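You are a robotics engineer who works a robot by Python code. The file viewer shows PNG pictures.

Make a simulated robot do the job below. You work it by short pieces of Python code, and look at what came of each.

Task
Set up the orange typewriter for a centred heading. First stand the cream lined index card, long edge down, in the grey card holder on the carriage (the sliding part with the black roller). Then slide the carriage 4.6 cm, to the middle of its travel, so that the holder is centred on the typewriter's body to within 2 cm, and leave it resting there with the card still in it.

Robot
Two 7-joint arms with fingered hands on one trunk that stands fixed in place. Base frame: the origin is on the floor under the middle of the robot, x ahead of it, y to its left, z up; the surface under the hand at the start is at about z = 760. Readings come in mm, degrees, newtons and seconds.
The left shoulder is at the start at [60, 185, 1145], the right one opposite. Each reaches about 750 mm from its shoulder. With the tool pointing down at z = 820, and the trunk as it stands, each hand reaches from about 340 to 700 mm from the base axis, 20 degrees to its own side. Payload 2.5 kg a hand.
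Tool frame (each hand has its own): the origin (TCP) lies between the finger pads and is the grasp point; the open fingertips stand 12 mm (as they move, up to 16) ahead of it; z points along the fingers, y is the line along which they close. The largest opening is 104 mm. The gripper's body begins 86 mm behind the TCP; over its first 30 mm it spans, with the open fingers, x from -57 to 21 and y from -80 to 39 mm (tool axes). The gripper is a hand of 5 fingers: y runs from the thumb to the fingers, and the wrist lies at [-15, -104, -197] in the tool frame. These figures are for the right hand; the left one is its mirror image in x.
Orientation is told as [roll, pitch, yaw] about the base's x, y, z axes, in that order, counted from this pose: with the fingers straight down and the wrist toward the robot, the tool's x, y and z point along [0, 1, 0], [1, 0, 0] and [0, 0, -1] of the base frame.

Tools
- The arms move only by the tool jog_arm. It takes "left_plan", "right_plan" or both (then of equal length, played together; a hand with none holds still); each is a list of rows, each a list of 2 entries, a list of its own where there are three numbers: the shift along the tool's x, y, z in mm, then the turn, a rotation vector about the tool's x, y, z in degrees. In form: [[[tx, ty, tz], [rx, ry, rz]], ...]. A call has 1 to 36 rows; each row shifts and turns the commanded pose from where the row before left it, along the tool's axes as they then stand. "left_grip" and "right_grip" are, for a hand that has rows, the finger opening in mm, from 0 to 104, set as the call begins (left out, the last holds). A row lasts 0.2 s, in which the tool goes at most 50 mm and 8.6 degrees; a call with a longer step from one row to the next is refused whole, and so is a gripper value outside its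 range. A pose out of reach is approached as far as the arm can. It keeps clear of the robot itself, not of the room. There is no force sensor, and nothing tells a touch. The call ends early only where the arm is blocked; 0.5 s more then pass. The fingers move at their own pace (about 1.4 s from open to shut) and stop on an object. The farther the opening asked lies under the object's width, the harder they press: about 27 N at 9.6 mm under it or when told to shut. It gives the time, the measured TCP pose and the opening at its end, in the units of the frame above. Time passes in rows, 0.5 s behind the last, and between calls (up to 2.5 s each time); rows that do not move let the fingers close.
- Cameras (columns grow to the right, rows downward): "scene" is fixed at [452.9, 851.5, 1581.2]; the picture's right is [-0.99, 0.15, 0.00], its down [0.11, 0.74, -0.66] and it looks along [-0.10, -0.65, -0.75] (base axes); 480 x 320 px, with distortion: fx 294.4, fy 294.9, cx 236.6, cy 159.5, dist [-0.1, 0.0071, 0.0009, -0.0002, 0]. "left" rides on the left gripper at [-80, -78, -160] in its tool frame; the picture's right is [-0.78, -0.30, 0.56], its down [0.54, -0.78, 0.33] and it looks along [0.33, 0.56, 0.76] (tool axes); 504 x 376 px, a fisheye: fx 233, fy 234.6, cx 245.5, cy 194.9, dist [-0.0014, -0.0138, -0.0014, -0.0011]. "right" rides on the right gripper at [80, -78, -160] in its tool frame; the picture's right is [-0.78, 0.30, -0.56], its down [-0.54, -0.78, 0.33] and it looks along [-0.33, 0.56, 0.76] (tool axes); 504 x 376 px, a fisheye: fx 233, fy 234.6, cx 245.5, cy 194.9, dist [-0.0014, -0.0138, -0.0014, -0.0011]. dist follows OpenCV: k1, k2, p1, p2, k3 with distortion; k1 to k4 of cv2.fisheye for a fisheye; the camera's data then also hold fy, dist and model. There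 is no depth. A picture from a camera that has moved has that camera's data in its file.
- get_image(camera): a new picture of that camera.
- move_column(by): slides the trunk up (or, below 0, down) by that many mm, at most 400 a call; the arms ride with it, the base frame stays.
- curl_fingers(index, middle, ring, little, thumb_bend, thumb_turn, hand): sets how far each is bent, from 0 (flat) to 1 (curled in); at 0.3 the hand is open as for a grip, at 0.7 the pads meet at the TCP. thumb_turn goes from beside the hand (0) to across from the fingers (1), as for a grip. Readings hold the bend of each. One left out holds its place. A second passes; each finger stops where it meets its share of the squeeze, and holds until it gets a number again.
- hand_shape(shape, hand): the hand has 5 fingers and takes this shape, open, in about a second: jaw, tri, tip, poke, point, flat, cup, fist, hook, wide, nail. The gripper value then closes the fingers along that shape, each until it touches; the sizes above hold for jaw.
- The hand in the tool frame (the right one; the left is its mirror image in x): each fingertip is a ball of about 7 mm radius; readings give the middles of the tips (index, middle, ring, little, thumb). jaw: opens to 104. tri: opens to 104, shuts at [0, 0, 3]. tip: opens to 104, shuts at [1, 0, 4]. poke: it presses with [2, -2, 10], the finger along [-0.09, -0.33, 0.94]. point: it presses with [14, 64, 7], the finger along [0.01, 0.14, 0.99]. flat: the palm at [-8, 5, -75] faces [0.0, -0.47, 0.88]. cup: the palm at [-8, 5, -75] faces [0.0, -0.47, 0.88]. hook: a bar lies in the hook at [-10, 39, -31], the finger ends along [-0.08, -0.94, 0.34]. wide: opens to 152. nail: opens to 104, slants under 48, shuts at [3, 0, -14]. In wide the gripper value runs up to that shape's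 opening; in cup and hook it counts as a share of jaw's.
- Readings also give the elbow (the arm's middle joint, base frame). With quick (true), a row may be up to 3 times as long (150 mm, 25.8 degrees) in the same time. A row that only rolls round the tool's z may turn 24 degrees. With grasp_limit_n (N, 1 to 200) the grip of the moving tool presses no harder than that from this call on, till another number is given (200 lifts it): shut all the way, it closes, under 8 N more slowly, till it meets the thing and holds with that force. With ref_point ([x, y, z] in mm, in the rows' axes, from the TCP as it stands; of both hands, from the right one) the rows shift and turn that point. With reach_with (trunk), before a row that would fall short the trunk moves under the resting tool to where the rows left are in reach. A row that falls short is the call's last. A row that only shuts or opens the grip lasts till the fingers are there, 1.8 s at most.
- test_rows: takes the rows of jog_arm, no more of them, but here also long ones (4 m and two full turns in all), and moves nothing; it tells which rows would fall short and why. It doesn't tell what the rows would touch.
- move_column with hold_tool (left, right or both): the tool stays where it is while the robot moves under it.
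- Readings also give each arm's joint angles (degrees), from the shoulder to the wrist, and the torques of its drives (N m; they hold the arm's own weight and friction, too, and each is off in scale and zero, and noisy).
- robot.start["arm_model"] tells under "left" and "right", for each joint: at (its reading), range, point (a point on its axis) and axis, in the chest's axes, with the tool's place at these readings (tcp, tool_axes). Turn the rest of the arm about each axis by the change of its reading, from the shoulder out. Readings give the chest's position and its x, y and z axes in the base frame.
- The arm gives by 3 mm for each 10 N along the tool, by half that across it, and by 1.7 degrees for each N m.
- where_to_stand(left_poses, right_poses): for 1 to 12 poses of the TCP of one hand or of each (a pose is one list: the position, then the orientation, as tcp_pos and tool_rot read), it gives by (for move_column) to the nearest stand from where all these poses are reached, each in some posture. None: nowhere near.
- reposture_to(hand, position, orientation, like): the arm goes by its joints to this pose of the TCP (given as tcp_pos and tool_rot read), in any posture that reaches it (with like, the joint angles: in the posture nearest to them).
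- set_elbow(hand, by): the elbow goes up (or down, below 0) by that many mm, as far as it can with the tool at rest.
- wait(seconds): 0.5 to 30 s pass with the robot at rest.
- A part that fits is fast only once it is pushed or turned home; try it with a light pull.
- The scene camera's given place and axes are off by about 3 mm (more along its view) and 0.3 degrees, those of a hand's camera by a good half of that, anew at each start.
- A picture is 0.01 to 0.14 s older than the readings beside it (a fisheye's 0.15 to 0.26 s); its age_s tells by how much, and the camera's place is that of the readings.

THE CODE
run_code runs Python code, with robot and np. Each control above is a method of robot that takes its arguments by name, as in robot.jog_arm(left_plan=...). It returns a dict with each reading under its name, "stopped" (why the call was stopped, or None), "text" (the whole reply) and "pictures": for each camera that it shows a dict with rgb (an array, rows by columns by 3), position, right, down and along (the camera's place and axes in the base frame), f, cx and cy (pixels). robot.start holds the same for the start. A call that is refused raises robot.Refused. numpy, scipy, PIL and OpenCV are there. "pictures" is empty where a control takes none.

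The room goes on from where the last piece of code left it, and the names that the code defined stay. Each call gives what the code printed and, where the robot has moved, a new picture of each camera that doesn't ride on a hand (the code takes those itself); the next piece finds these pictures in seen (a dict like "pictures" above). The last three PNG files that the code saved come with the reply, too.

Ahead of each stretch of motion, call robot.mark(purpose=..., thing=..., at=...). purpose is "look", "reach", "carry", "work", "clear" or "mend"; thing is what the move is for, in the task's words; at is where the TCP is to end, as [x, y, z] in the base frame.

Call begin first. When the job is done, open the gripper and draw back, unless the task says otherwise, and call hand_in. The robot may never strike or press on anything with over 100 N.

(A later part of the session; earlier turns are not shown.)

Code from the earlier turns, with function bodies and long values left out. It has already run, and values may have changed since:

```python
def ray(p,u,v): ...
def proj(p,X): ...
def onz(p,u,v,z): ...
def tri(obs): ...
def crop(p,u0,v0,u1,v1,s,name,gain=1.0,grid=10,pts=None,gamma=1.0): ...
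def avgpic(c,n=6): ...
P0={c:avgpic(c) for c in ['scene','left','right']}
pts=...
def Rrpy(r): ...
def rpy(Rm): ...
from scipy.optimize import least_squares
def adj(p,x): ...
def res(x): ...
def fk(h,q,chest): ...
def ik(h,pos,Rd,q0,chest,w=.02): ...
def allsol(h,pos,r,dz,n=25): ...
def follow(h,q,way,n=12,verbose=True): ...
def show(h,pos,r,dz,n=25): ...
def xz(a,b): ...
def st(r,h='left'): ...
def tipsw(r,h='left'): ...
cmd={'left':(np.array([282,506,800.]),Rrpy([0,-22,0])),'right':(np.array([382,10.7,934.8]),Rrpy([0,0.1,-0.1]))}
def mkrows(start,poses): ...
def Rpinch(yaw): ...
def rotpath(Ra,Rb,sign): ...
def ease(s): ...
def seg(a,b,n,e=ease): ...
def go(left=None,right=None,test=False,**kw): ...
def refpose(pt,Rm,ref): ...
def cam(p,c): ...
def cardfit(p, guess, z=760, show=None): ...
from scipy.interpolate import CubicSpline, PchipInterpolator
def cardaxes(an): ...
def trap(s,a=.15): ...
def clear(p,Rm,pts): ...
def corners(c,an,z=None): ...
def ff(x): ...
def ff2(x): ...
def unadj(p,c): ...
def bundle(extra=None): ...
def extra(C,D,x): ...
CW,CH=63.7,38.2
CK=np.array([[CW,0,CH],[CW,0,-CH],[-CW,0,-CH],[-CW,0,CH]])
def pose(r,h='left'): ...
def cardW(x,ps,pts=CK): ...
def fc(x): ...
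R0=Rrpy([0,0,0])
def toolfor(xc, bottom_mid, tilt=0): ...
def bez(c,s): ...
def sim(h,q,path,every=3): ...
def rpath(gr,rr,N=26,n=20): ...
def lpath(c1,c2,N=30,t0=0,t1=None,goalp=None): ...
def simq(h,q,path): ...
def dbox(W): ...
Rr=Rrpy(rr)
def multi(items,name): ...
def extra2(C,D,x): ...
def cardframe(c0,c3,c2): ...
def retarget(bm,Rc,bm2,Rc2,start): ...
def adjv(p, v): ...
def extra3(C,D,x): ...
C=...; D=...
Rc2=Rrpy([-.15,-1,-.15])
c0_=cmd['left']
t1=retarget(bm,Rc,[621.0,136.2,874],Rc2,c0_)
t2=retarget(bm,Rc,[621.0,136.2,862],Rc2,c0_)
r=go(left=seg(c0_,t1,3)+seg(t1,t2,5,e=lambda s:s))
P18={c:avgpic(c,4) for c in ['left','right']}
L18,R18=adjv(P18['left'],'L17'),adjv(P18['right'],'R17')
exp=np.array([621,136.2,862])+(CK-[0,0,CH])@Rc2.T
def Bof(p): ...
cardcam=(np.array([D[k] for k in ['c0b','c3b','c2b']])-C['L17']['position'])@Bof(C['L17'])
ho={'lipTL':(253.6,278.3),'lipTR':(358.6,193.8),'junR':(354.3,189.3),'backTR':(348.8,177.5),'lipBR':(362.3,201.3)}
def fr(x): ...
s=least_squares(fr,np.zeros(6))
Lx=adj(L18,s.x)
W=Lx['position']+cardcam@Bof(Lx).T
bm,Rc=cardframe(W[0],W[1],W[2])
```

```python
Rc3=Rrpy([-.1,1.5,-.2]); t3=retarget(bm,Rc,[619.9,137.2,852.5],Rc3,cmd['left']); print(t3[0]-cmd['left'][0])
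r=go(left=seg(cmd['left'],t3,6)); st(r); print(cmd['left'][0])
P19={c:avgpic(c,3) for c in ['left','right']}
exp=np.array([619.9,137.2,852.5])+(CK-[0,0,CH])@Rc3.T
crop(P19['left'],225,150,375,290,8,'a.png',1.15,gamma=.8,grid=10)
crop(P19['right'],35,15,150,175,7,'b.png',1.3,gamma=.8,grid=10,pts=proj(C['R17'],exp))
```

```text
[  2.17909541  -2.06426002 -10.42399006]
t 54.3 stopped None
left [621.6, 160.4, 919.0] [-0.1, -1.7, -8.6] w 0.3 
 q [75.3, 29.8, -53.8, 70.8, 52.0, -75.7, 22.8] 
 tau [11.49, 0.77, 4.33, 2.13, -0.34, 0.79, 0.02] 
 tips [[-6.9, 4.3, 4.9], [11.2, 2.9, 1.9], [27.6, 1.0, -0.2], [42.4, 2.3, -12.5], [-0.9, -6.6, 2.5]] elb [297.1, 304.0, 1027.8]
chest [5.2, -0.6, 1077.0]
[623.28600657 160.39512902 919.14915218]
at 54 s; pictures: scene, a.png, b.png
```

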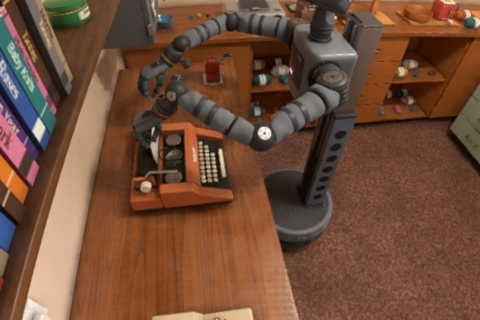

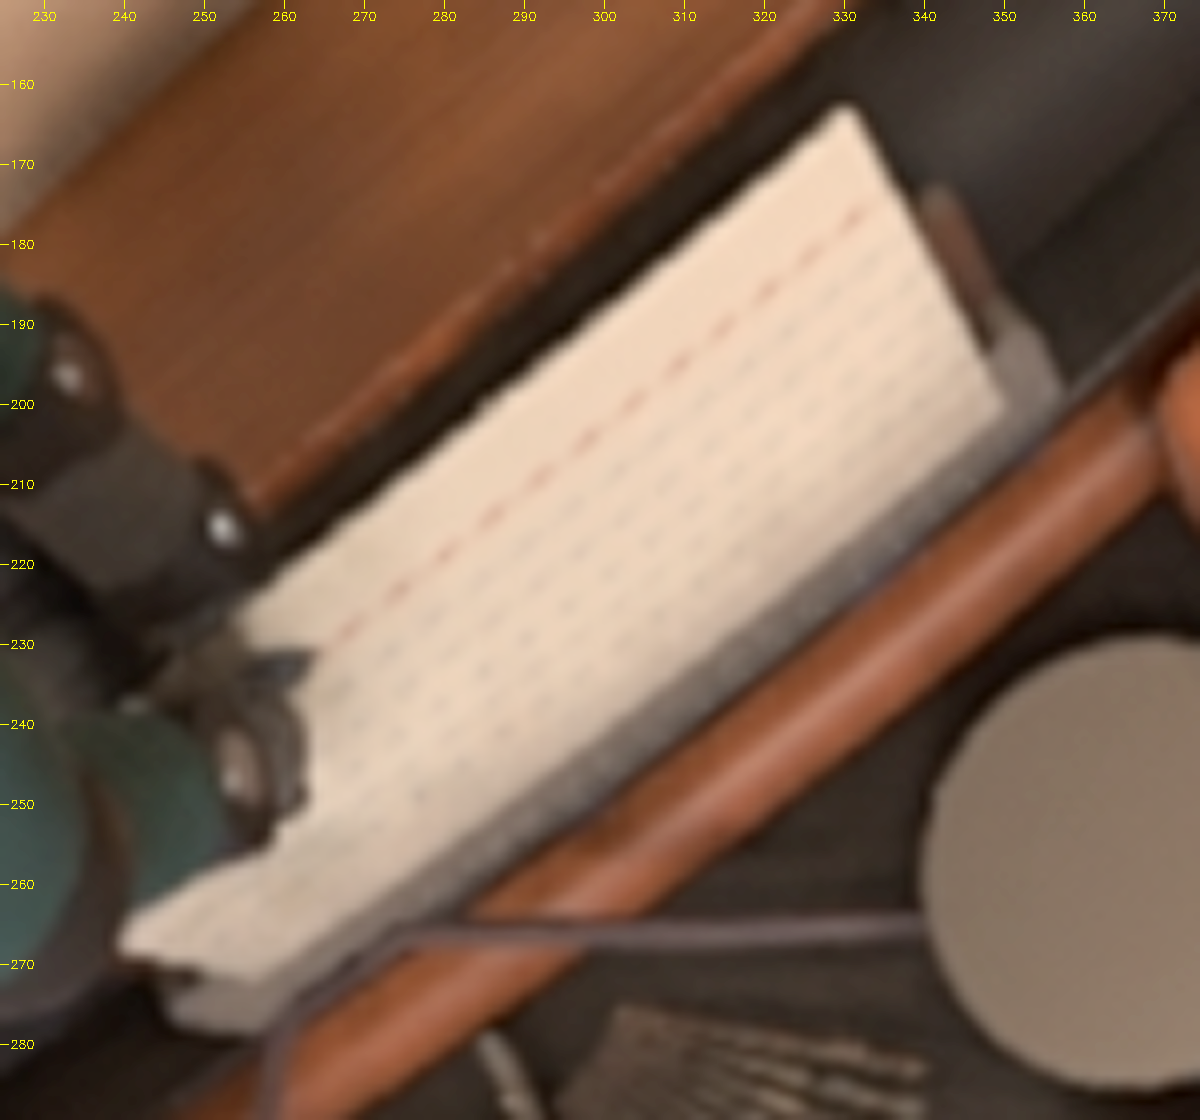

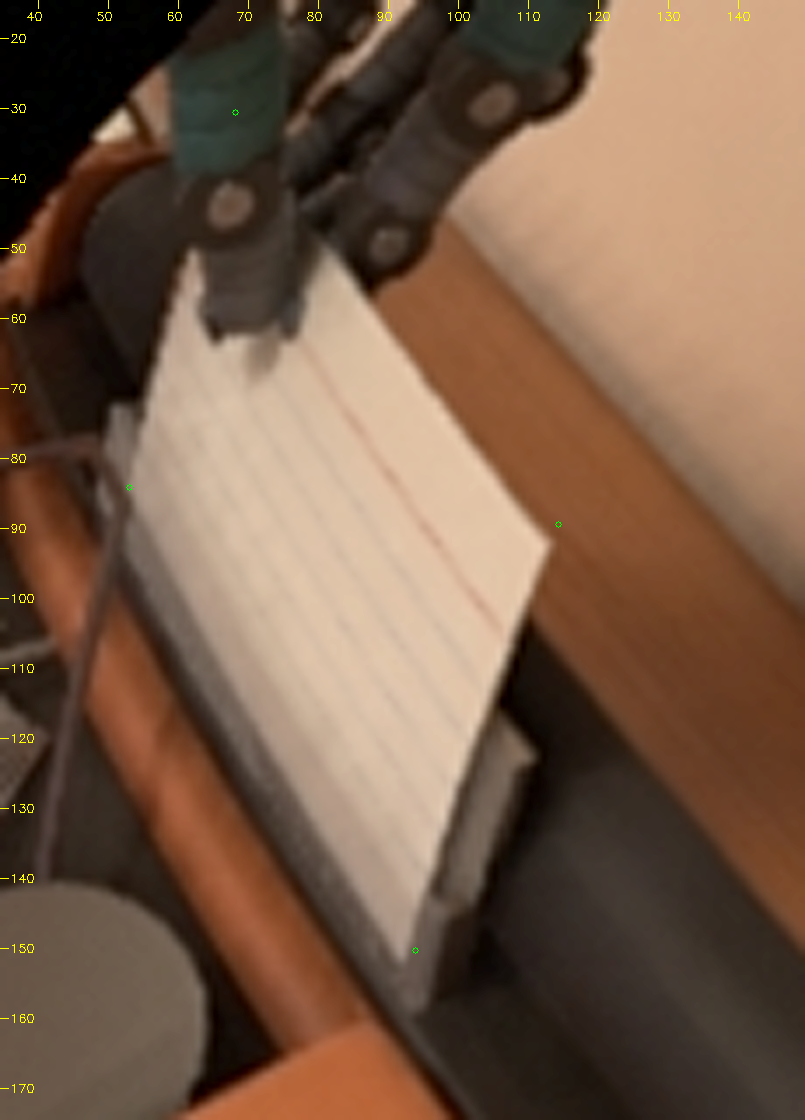

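```python
L19,R19=adjv(P19['left'],'L17'),adjv(P19['right'],'R17')
multi([(L19,232,250,276,290,17,dict(gain=1.15,gamma=.9,grid=5)),(L19,326,166,366,216,17,dict(gain=1.15,gamma=.9,grid=5))],'a.png')
multi([(R19,42,60,76,112,18,dict(gain=1.2,gamma=.9,grid=5)),(R19,76,112,118,165,18,dict(gain=1.2,gamma=.9,grid=5))],'b.png')
for n,a,b in [('c3',(350,200.3),(92.3,152.3)),('c2',(330,162),(113.3,92.3)),('c0',(256.5,272.5),(53,85))]: print(n,tri([(L19,*a),(R19,*b)]))
print(proj(L19,np.array([D[k] for k in ['lipTL','lipTR','junR','backTR','lipBR']])).round(1))
S19=avgpic('scene',8); crop(S19,138,118,168,172,22,'c.png',1.2,gamma=.8,grid=5)
```

```text
c3 (array([617.53582314,  72.41753411, 851.88526203]), [0.3, 0.3])
c2 (array([619.91798094,  71.27204351, 928.05931331]), [0.2, 0.2])
c0 (array([619.6063351 , 199.0881898 , 852.23734335]), [0.0, 0.0])
[[244.9 278.4]
 [353.4 191.6]
 [348.9 186.6]
 [343.3 175. ]
 [356.3 198.5]]
at 54 s; pictures: a.png, b.png, c.png
```

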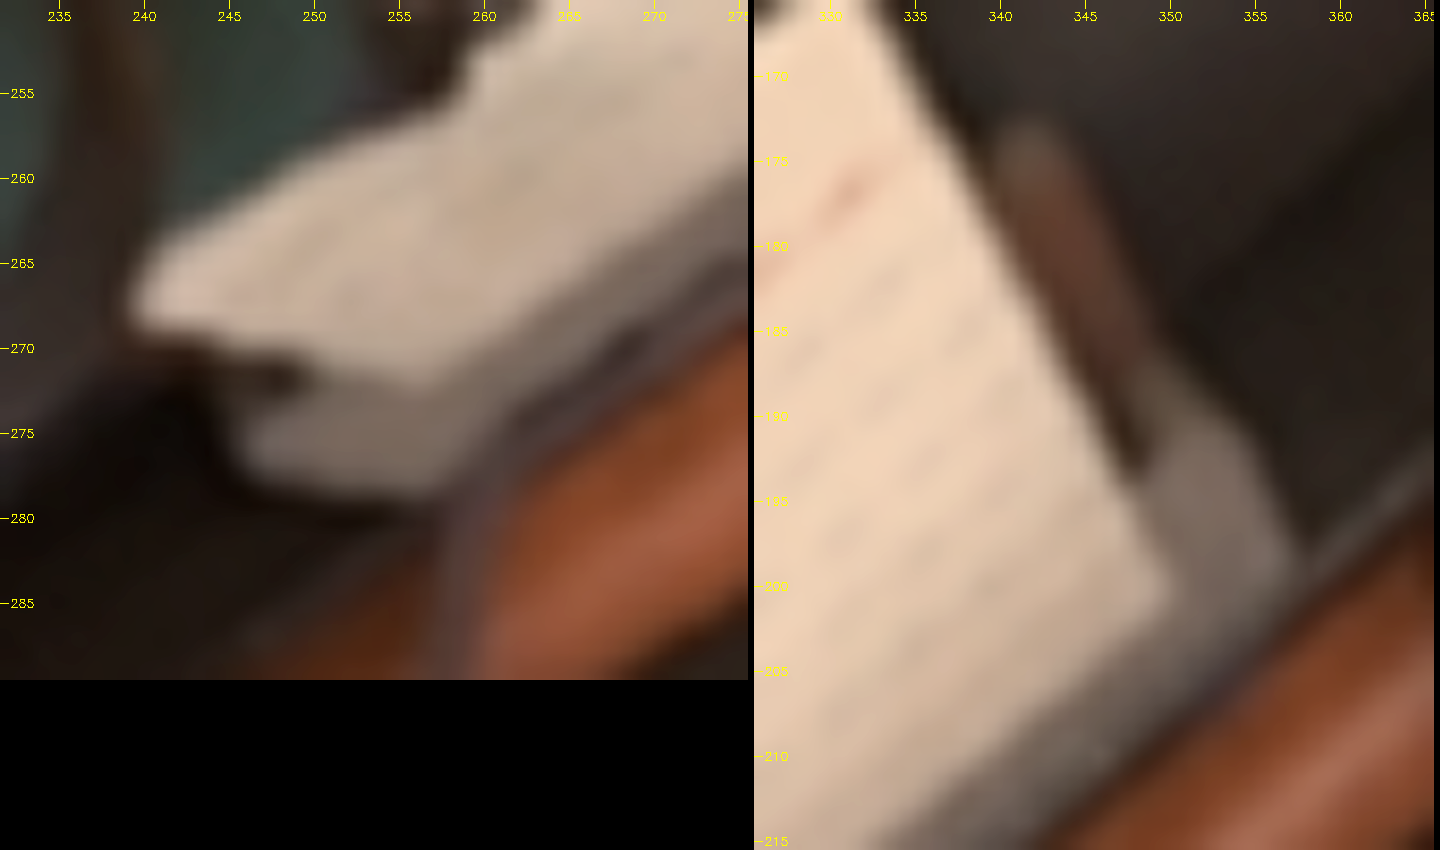

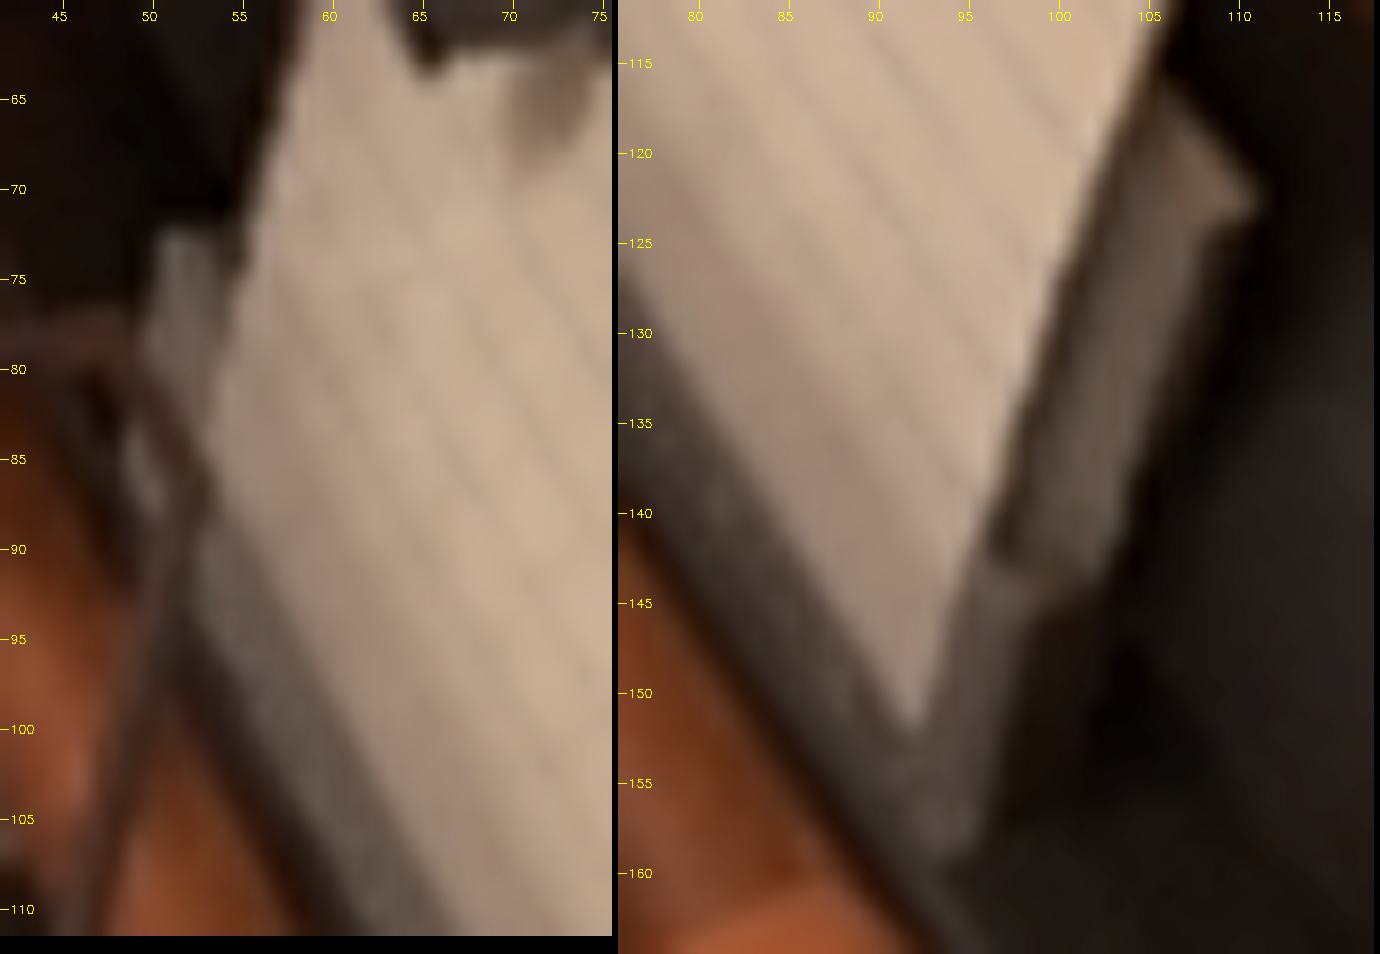

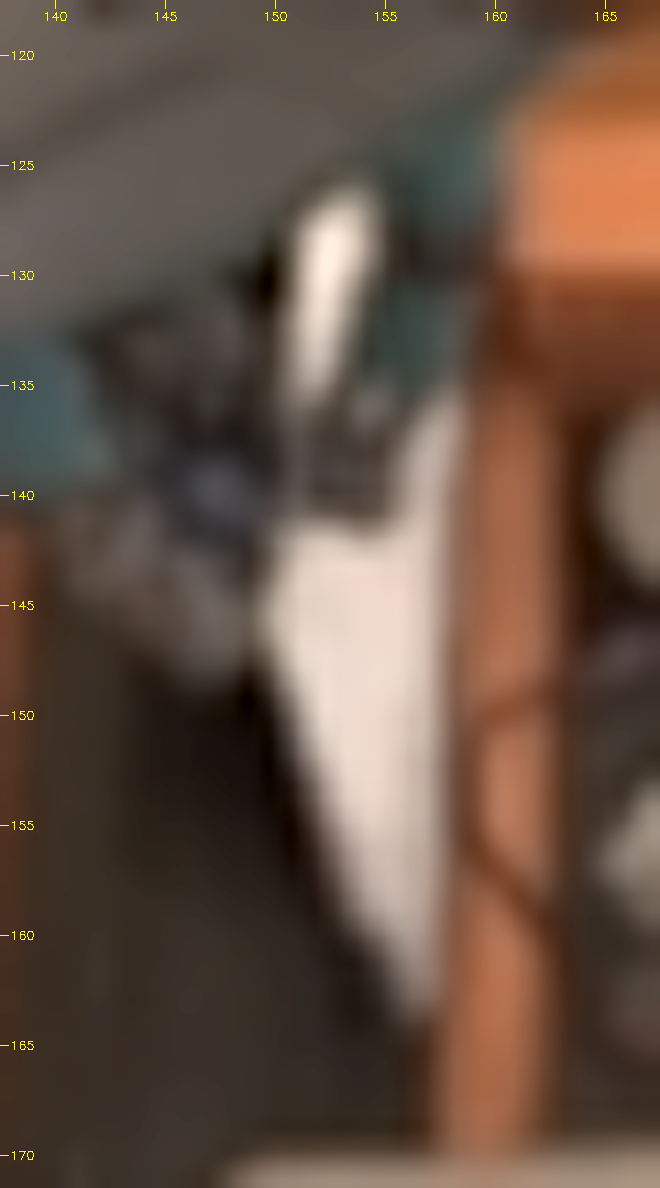

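```python
from scipy.ndimage import map_coordinates as mc
ho={'lipTL':(246.3,277.6),'lipTR':(354.6,191.4),'junR':(349.6,186.8),'backTR':(344.3,175),'lipBR':(357.8,199),'junL':(243.6,272)}
s=least_squares(lambda x:np.r_[np.ravel([proj(adj(L19,x),D[k])[0]-uv for k,uv in ho.items()])/.4,x[:3]/2,x[3:]/.25],np.zeros(6)); Lx=adj(L19,s.x); print(s.x.round(2))
W={}
for n,a,b in [('c3',(350.2,200.5),(92.2,152.6)),('c2',(330,162),(113.3,92.3)),('c0',(256.7,272.4),(53,85))]:
    W[n],e=tri([(Lx,*a),(C['R17'],*b)]); print(n,W[n].round(1),e)
imL=avgpic('left',8)['rgb'].astype(float); imR=avgpic('right',8)['rgb'].astype(float)
ex=W['c0']-W['c3']; ez=(W['c2']-W['c3'])/np.linalg.norm(W['c2']-W['c3'])
for h in np.arange(1,34,1.5):
    X=W['c3']+np.outer(np.linspace(.08,.6,40),ex)+h*ez; o=[]
    for im,c in [(imL,Lx),(imR,C['R17'])]:
        uv=proj(c,X); o.append([mc(im[...,k],uv[:,::-1].T,order=1).mean().round() for k in range(3)])
    print(round(X[0,2],1),np.array(o).astype(int).tolist())
```

```text
[-0.98  0.15 -1.32 -0.02 -0.19 -0.14]
c3 [618.3  73.2 850.4] [0.5, 0.5]
c2 [620.8  72.  927.6] [0.5, 0.5]
c0 [620.6 201.5 850.5] [0.0, 0.0]
851.4 [[137, 117, 102], [104, 87, 75]]
852.9 [[153, 131, 115], [114, 96, 82]]
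854.4 [[165, 142, 124], [119, 99, 84]]
855.9 [[171, 147, 128], [121, 100, 85]]
857.4 [[175, 150, 130], [123, 101, 86]]
858.9 [[178, 152, 131], [123, 102, 86]]
860.4 [[181, 155, 134], [126, 105, 88]]
861.9 [[185, 159, 137], [132, 110, 93]]
863.4 [[189, 162, 140], [138, 116, 98]]
864.9 [[191, 164, 141], [142, 121, 101]]
866.4 [[191, 165, 142], [144, 123, 103]]
867.9 [[191, 165, 142], [145, 123, 103]]
869.4 [[193, 166, 143], [147, 126, 105]]
870.9 [[196, 169, 146], [153, 130, 109]]
872.4 [[200, 173, 149], [156, 133, 111]]
873.9 [[203, 176, 151], [157, 134, 112]]
875.4 [[203, 176, 151], [156, 133, 112]]
876.9 [[202, 175, 151], [154, 132, 111]]
878.4 [[204, 177, 152], [157, 134, 113]]
879.9 [[207, 179, 155], [160, 137, 115]]
881.4 [[209, 181, 156], [161, 138, 115]]
882.9 [[209, 181, 156], [160, 137, 115]]
at 54 s; pictures: none, as the robot has not moved
```

```python
up=(cmd['left'][0]+[0,0,50],cmd['left'][1])
robot.mark(purpose='clear',thing='index card',at=[float(x) for x in up[0]])
r=go(left=[cmd['left']]*3+seg(cmd['left'],up,5),left_grip=36); st(r)
P20={c:avgpic(c,5) for c in ['left','right','scene']}
L20,R20=adjv(P20['left'],'L17'),adjv(P20['right'],'R17')
crop(L20,225,150,385,300,8,'a.png',1.15,gamma=.8,grid=10)
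crop(R20,35,15,150,175,8,'b.png',1.3,gamma=.8,grid=10)
crop(P20['scene'],125,100,185,195,12,'c.png',1.1,gamma=.8,grid=10)
```

```text
t 57.5 stopped None
left [622.8, 161.1, 968.9] [-0.1, -1.7, -8.6] w 35.0 
 q [81.6, 28.0, -52.1, 67.7, 53.9, -81.1, 20.7] 
 tau [11.88, -0.02, 3.92, 1.83, -0.31, 0.79, -0.02] 
 tips [[-5.1, 25.2, 4.4], [11.0, 25.3, 3.7], [28.1, 26.0, -0.5], [42.1, 26.6, -12.1], [0.3, -26.0, 2.5]] elb [304.8, 298.4, 1051.5]
chest [5.2, -0.6, 1077.0]
at 58 s; pictures: scene, a.png, b.png, c.png
```

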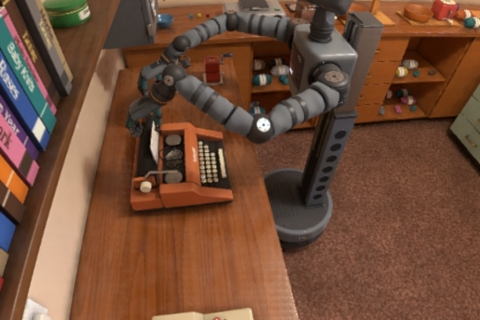

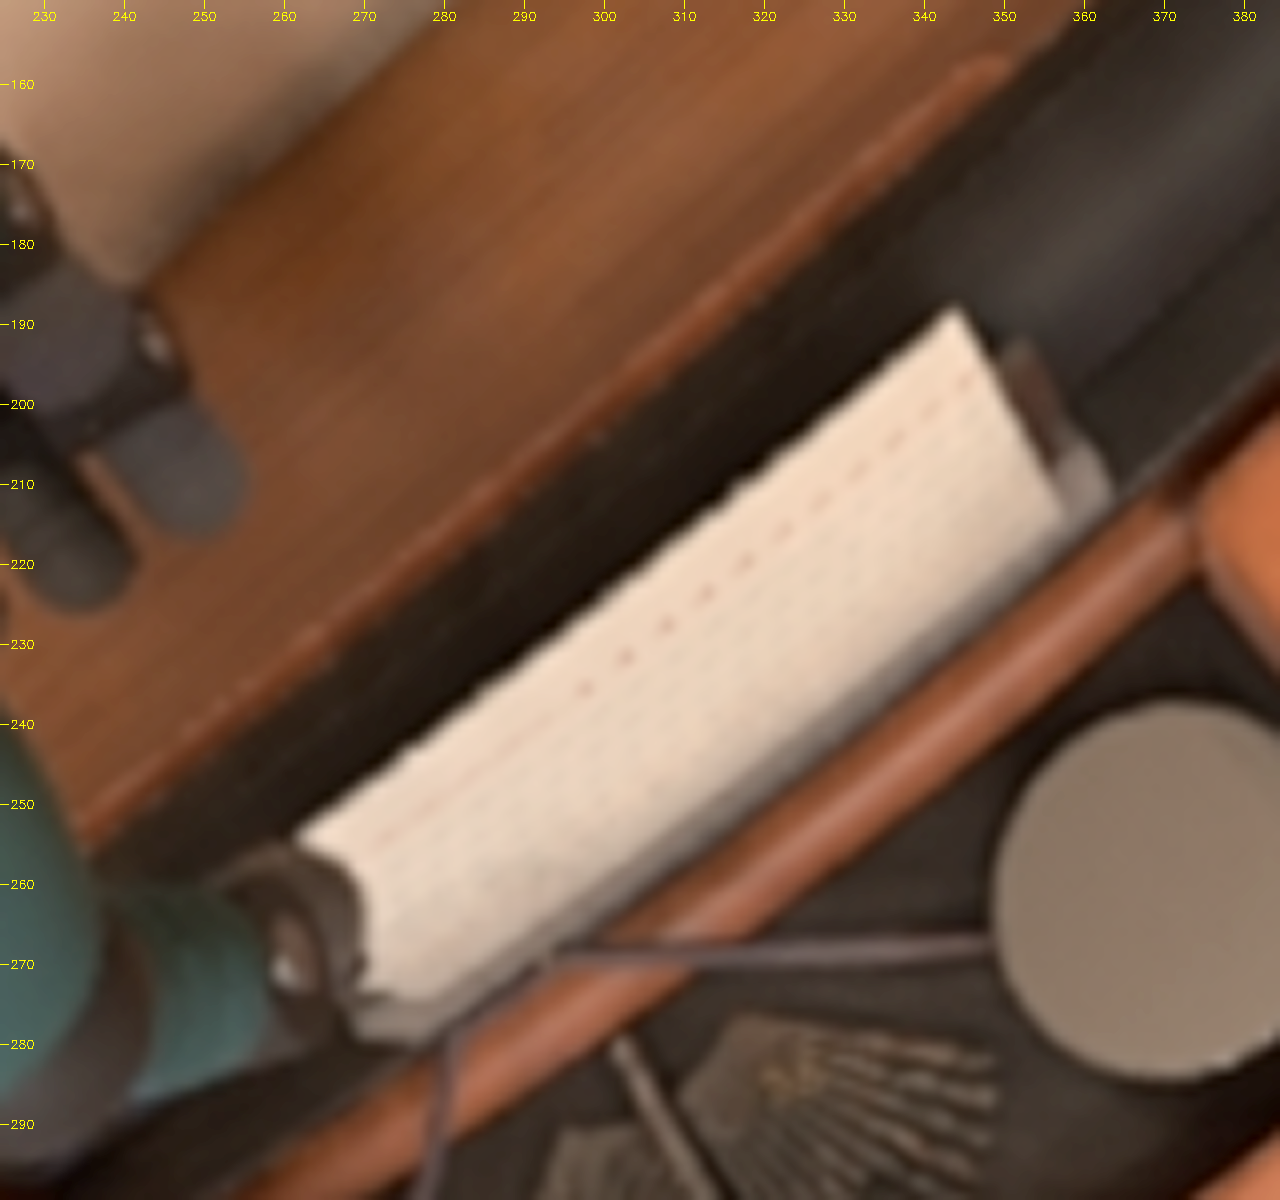

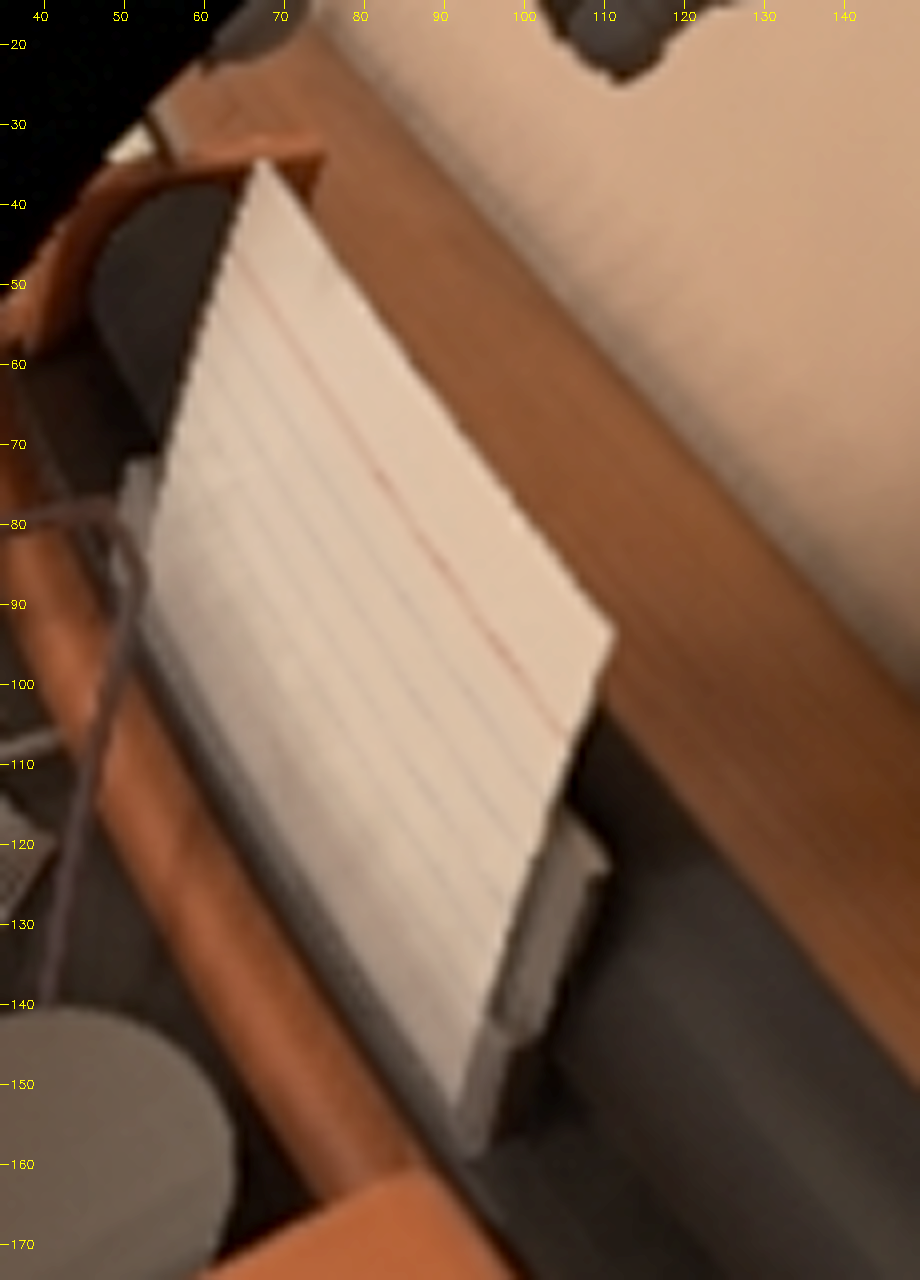

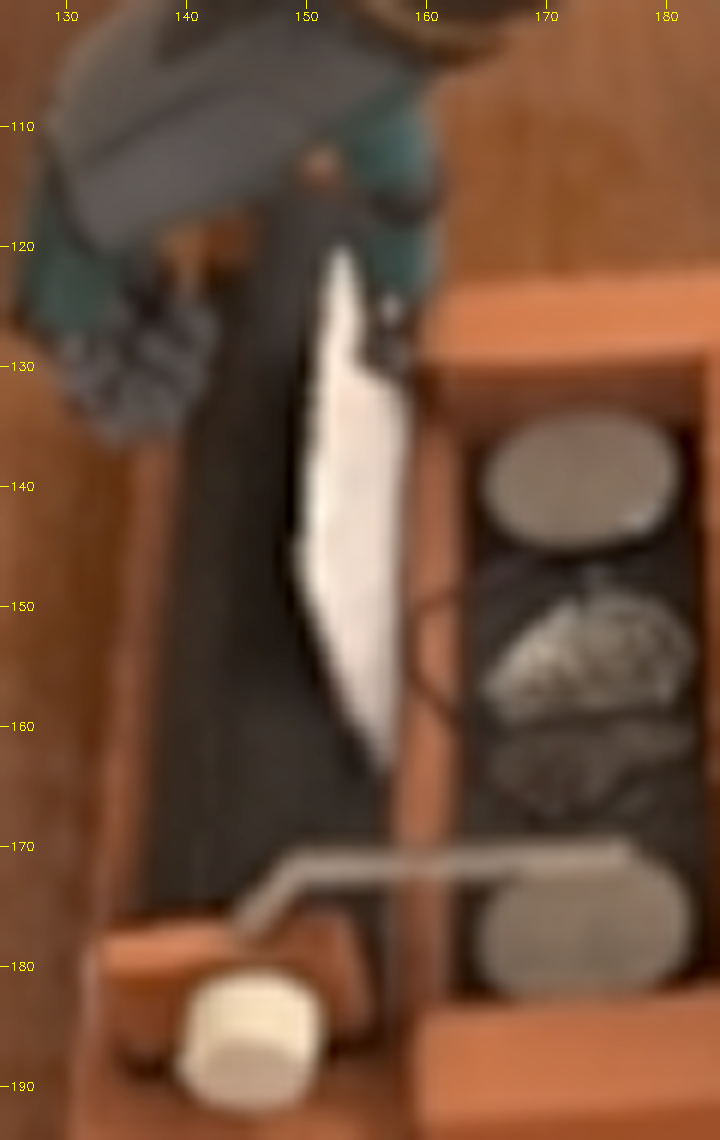

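```python
ho={'lipTL':(268.7,278.6),'lipTR':(361.2,205.8),'junR':(357,201.8),'backTR':(353.3,193.8),'lipBR':(363.7,211.8),'spoolR':(371.2,260.7)}
s=least_squares(lambda x:np.r_[np.ravel([proj(adj(L20,x),D[k])[0]-uv for k,uv in ho.items()])/.4,x[:3]/2,x[3:]/.25],np.zeros(6)); Lx=adj(L20,s.x); print(s.x.round(2),s.fun.round(1))
uR={0:(52,89),1:(67,33.6),2:(111.6,93.3),3:(91.2,154.7)}; uL={0:(277.3,274.8),2:(343.8,187.2),3:(357.7,214.2)}
def fc(x):
    W=cardW(x,(np.zeros(3),R0))
    return np.r_[np.ravel([(proj(C['R17'],W[k])[0]-uR[k])*(.4 if k==0 else 1) for k in uR]),np.ravel([proj(Lx,W[k])[0]-uL[k] for k in uL])]
s=least_squares(fc,[136,620,-888,0,0,0]); print(cardW(s.x,(np.zeros(3),R0)).round(1),s.fun.round(1))
print('body centre (spools)',(D['spoolL'][1]+D['spoolR'][1])/2,'holder centre',(D['lipTL'][1]+D['lipTR'][1])/2)
kb=tri([(C['L16'],400.3,141),(C['R16'],179.8,211.3)]); print('knob',kb)
print('knob end',[onz(C['R16'],u,v,871).round(1) for u,v in [(197.5,208),(176,229.5),(184,193),(162,214)]])
Sx=cam(P0['scene'],'scene'); Lq=C['L']; Rq=C['R']
for k in ['bodyR_topback_out','bodyL_topback_out']:
    o=pts[k]; print(k,tri([(C[v],*x[1:]) for v,x in zip('SLR',o)]))
```

```text
[ 0.12  2.4  -1.04 -0.15 -0.18 -0.05] [ 0.3  1.3 -0.1  0.9  1.1  0.1  1.3 -0.1 -1.7 -2.  -1.2  0.1  0.1  1.2 -0.5 -0.6 -0.7 -0.2]
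[[619.  200.6 848.7]
 [622.3 200.5 925. ]
 [620.5  73.2 925. ]
 [617.2  73.2 848.7]] [-0.  -0.9  0.5 -0.1  0.5  0.4  0.3 -0.9  1.   0.1 -0.   1.1  0.3  0. ]
body centre (spools) 179.5294572549641 holder centre 136.28006201674066
knob (array([641.50921549, -36.07907043, 871.41859112]), [0.6, 0.6])
knob end [array([660.8, -44.5, 871. ]), array([623.6, -46.1, 871. ]), array([661. , -24.3, 871. ]), array([623.7, -27.4, 871. ])]
bodyR_topback_out (array([601.11834139,  26.52724767, 862.39195634]), [0.5, 0.7, 0.3])
bodyL_topback_out (array([601.34637926, 330.78120833, 862.30220628]), [2.6, 3.6, 2.1])
at 58 s; pictures: none, as the robot has not moved
```

```python
c0_=cmd['right'][0]
knr=PchipInterpolator([0,4,7,12],[c0_,[636,-82,882],[634,-69,875],[634,-57,875]])
pr=[(knr(i),Rr) for i in range(1,13)]
pl=seg(cmd['left'],([555,255,1035],Rrpy([0,-8,-5])),12)
t=go(left=pl,right=pr,test=True); print(t.split('\n')[0]); print(go(right=pr+[(np.array([634,-15,875.]),Rr)],test=True).split('\n')[0])
if t.startswith('every'):
    robot.mark(purpose='reach',thing='carriage',at=[634,-62,875])
    r=go(left=pl,right=pr,left_grip=104); st(r,'both'); r21=r
    P21={c:avgpic(c,4) for c in ['left','right','scene']}
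    L21,R21=cam(P21['left'],'left'),cam(P21['right'],'right')
    ref=np.array([D[k] for k in ['spoolL','spoolR','cp1','cp2','cp3','cp4','lipTR','backTR','lipTL','kP','kQ']])
    crop(L21,230,60,490,330,5,'a.png',1.2,gamma=.8,grid=20,pts=proj(L21,ref))
    crop(R21,10,10,290,280,5,'b.png',1.3,gamma=.8,grid=20,pts=proj(R21,ref))
```

```text
every row is in reach
every row is in reach
t 60.4 stopped None
left [554.4, 254.6, 1033.8] [-0.1, -7.8, -5.2] w 97.3 
 q [79.6, 49.0, -42.4, 90.3, 60.8, -88.6, 22.8] 
 tau [9.93, 0.53, 4.26, 0.86, -0.38, 0.72, -0.06] 
 tips [[-5.8, 56.4, 3.1], [11.0, 58.8, 4.2], [27.6, 59.6, -0.3], [41.6, 53.8, -17.5], [0.5, -59.0, 2.4]] elb [249.9, 380.7, 1059.1]
right [632.7, -58.4, 876.3] [0.0, -14.8, 20.0] w 5.9 
 q [87.0, 29.1, -92.7, 76.8, -125.2, 41.9, -135.7] 
 tau [10.94, 0.05, 4.29, 0.84, -0.28, -0.78, 0.07] 
 tips [[6.6, 10.1, 4.2], [-11.2, 9.8, 3.5], [-26.3, 10.9, 0.6], [-42.4, 13.2, -12.1], [0.2, -11.4, 2.8]] elb [304.8, -300.2, 1062.1]
chest [4.6, -0.1, 1077.1]
at 63 s; pictures: scene, a.png, b.png
```

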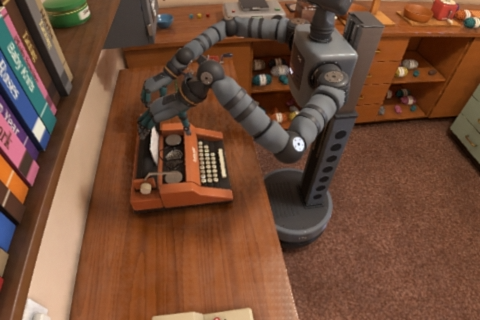

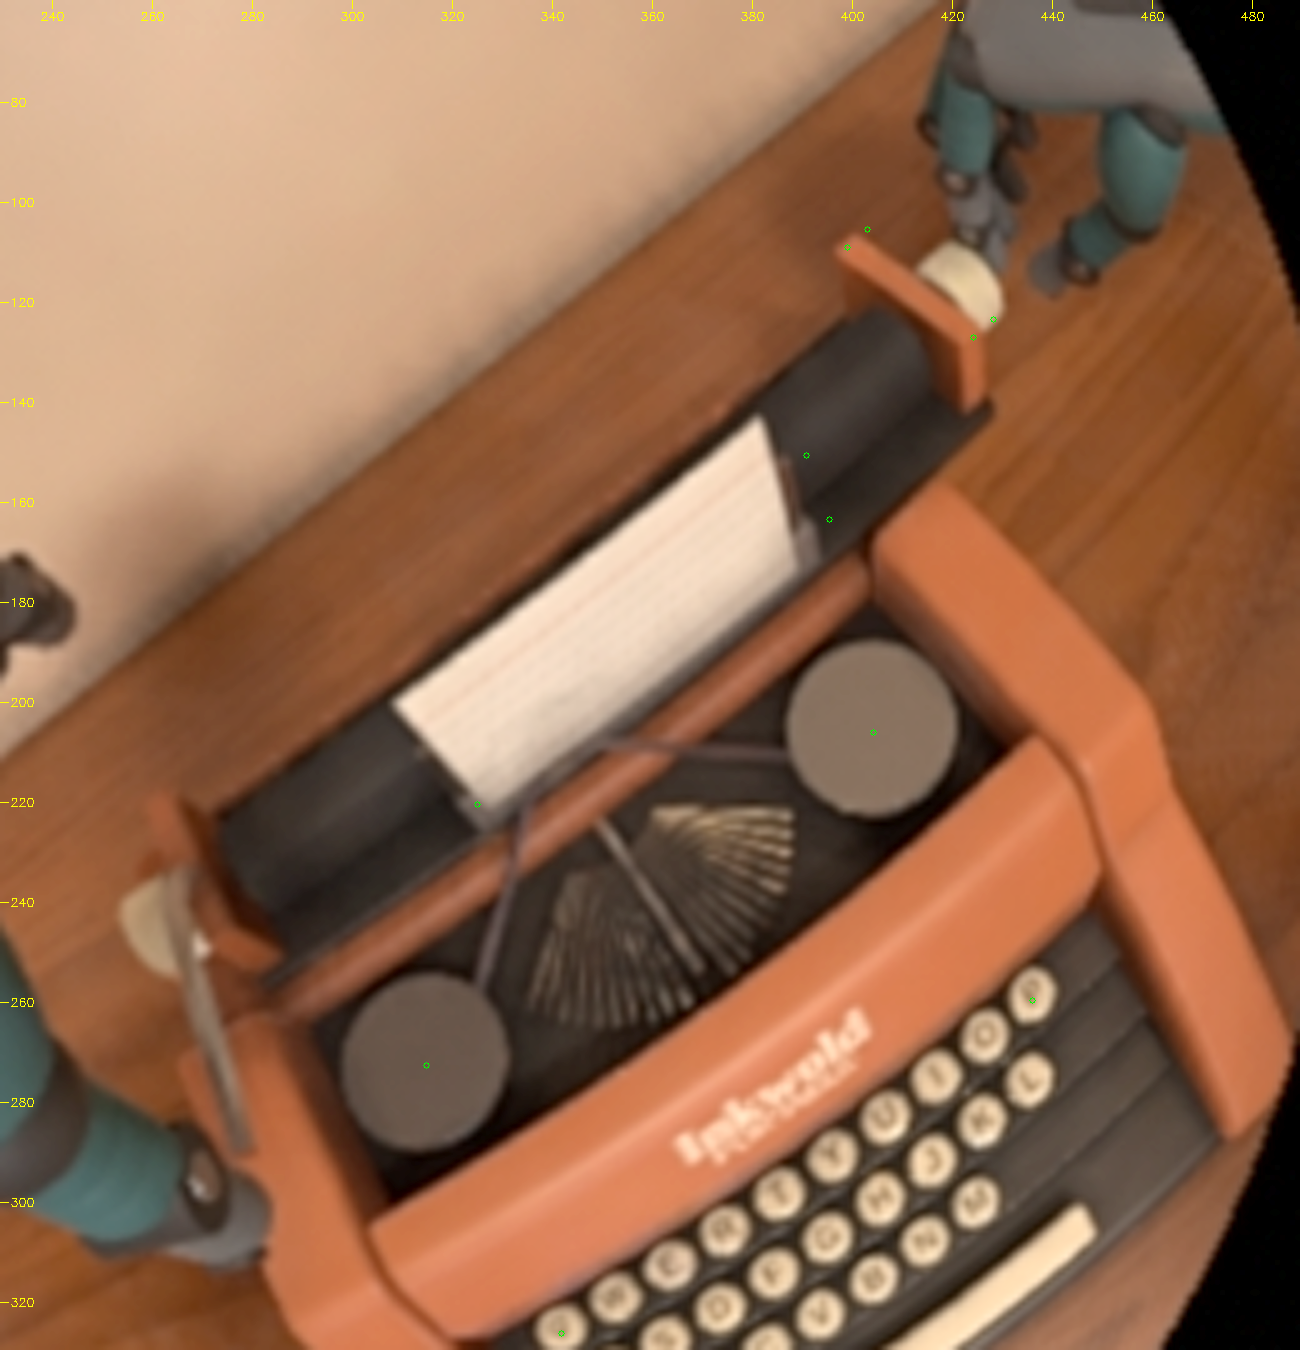

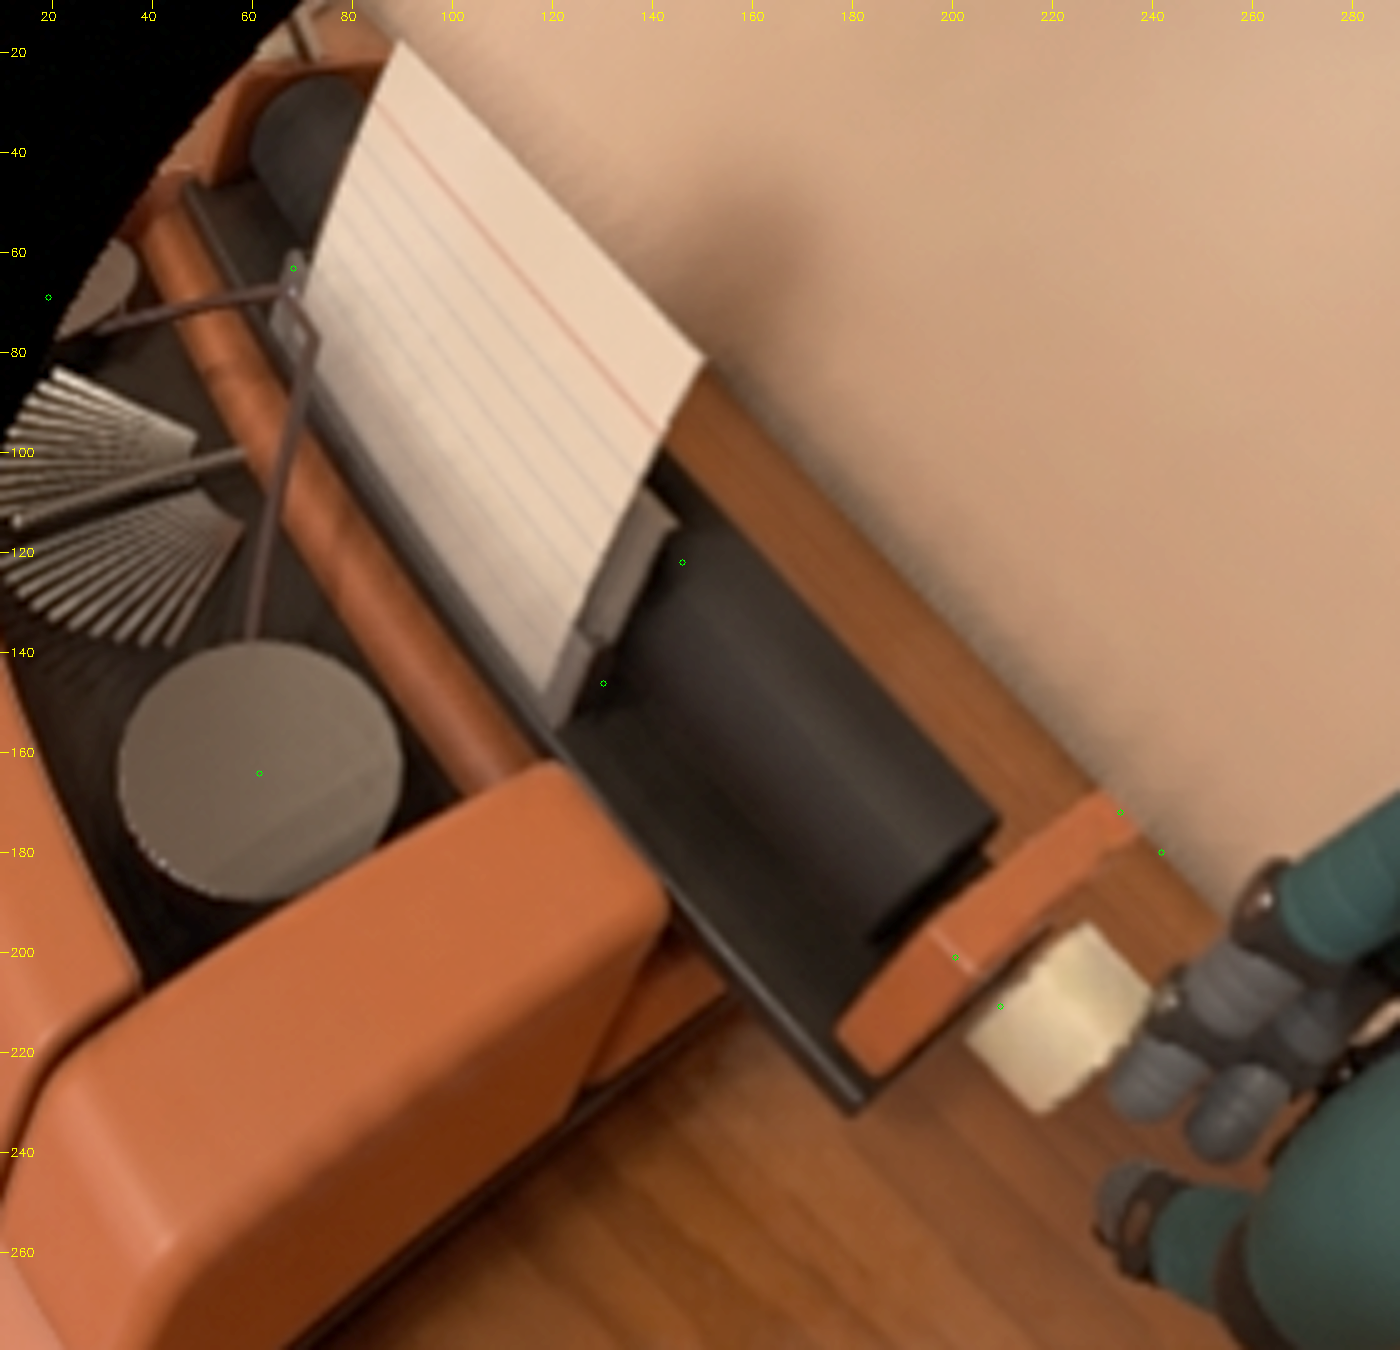

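```python
pR=avgpic('right',10); pL=avgpic('left',10)
multi([(pR,100,100,152,165,16,dict(gain=1.35,gamma=.85,grid=5)),(pR,52,45,90,105,16,dict(gain=1.35,gamma=.85,grid=5))],'a.png')
multi([(pL,300,190,340,232,18,dict(gain=1.1,gamma=.85,grid=5)),(pL,368,136,404,184,18,dict(gain=1.1,gamma=.85,grid=5))],'b.png')
```

```text
at 70 s; pictures: a.png, b.png
```

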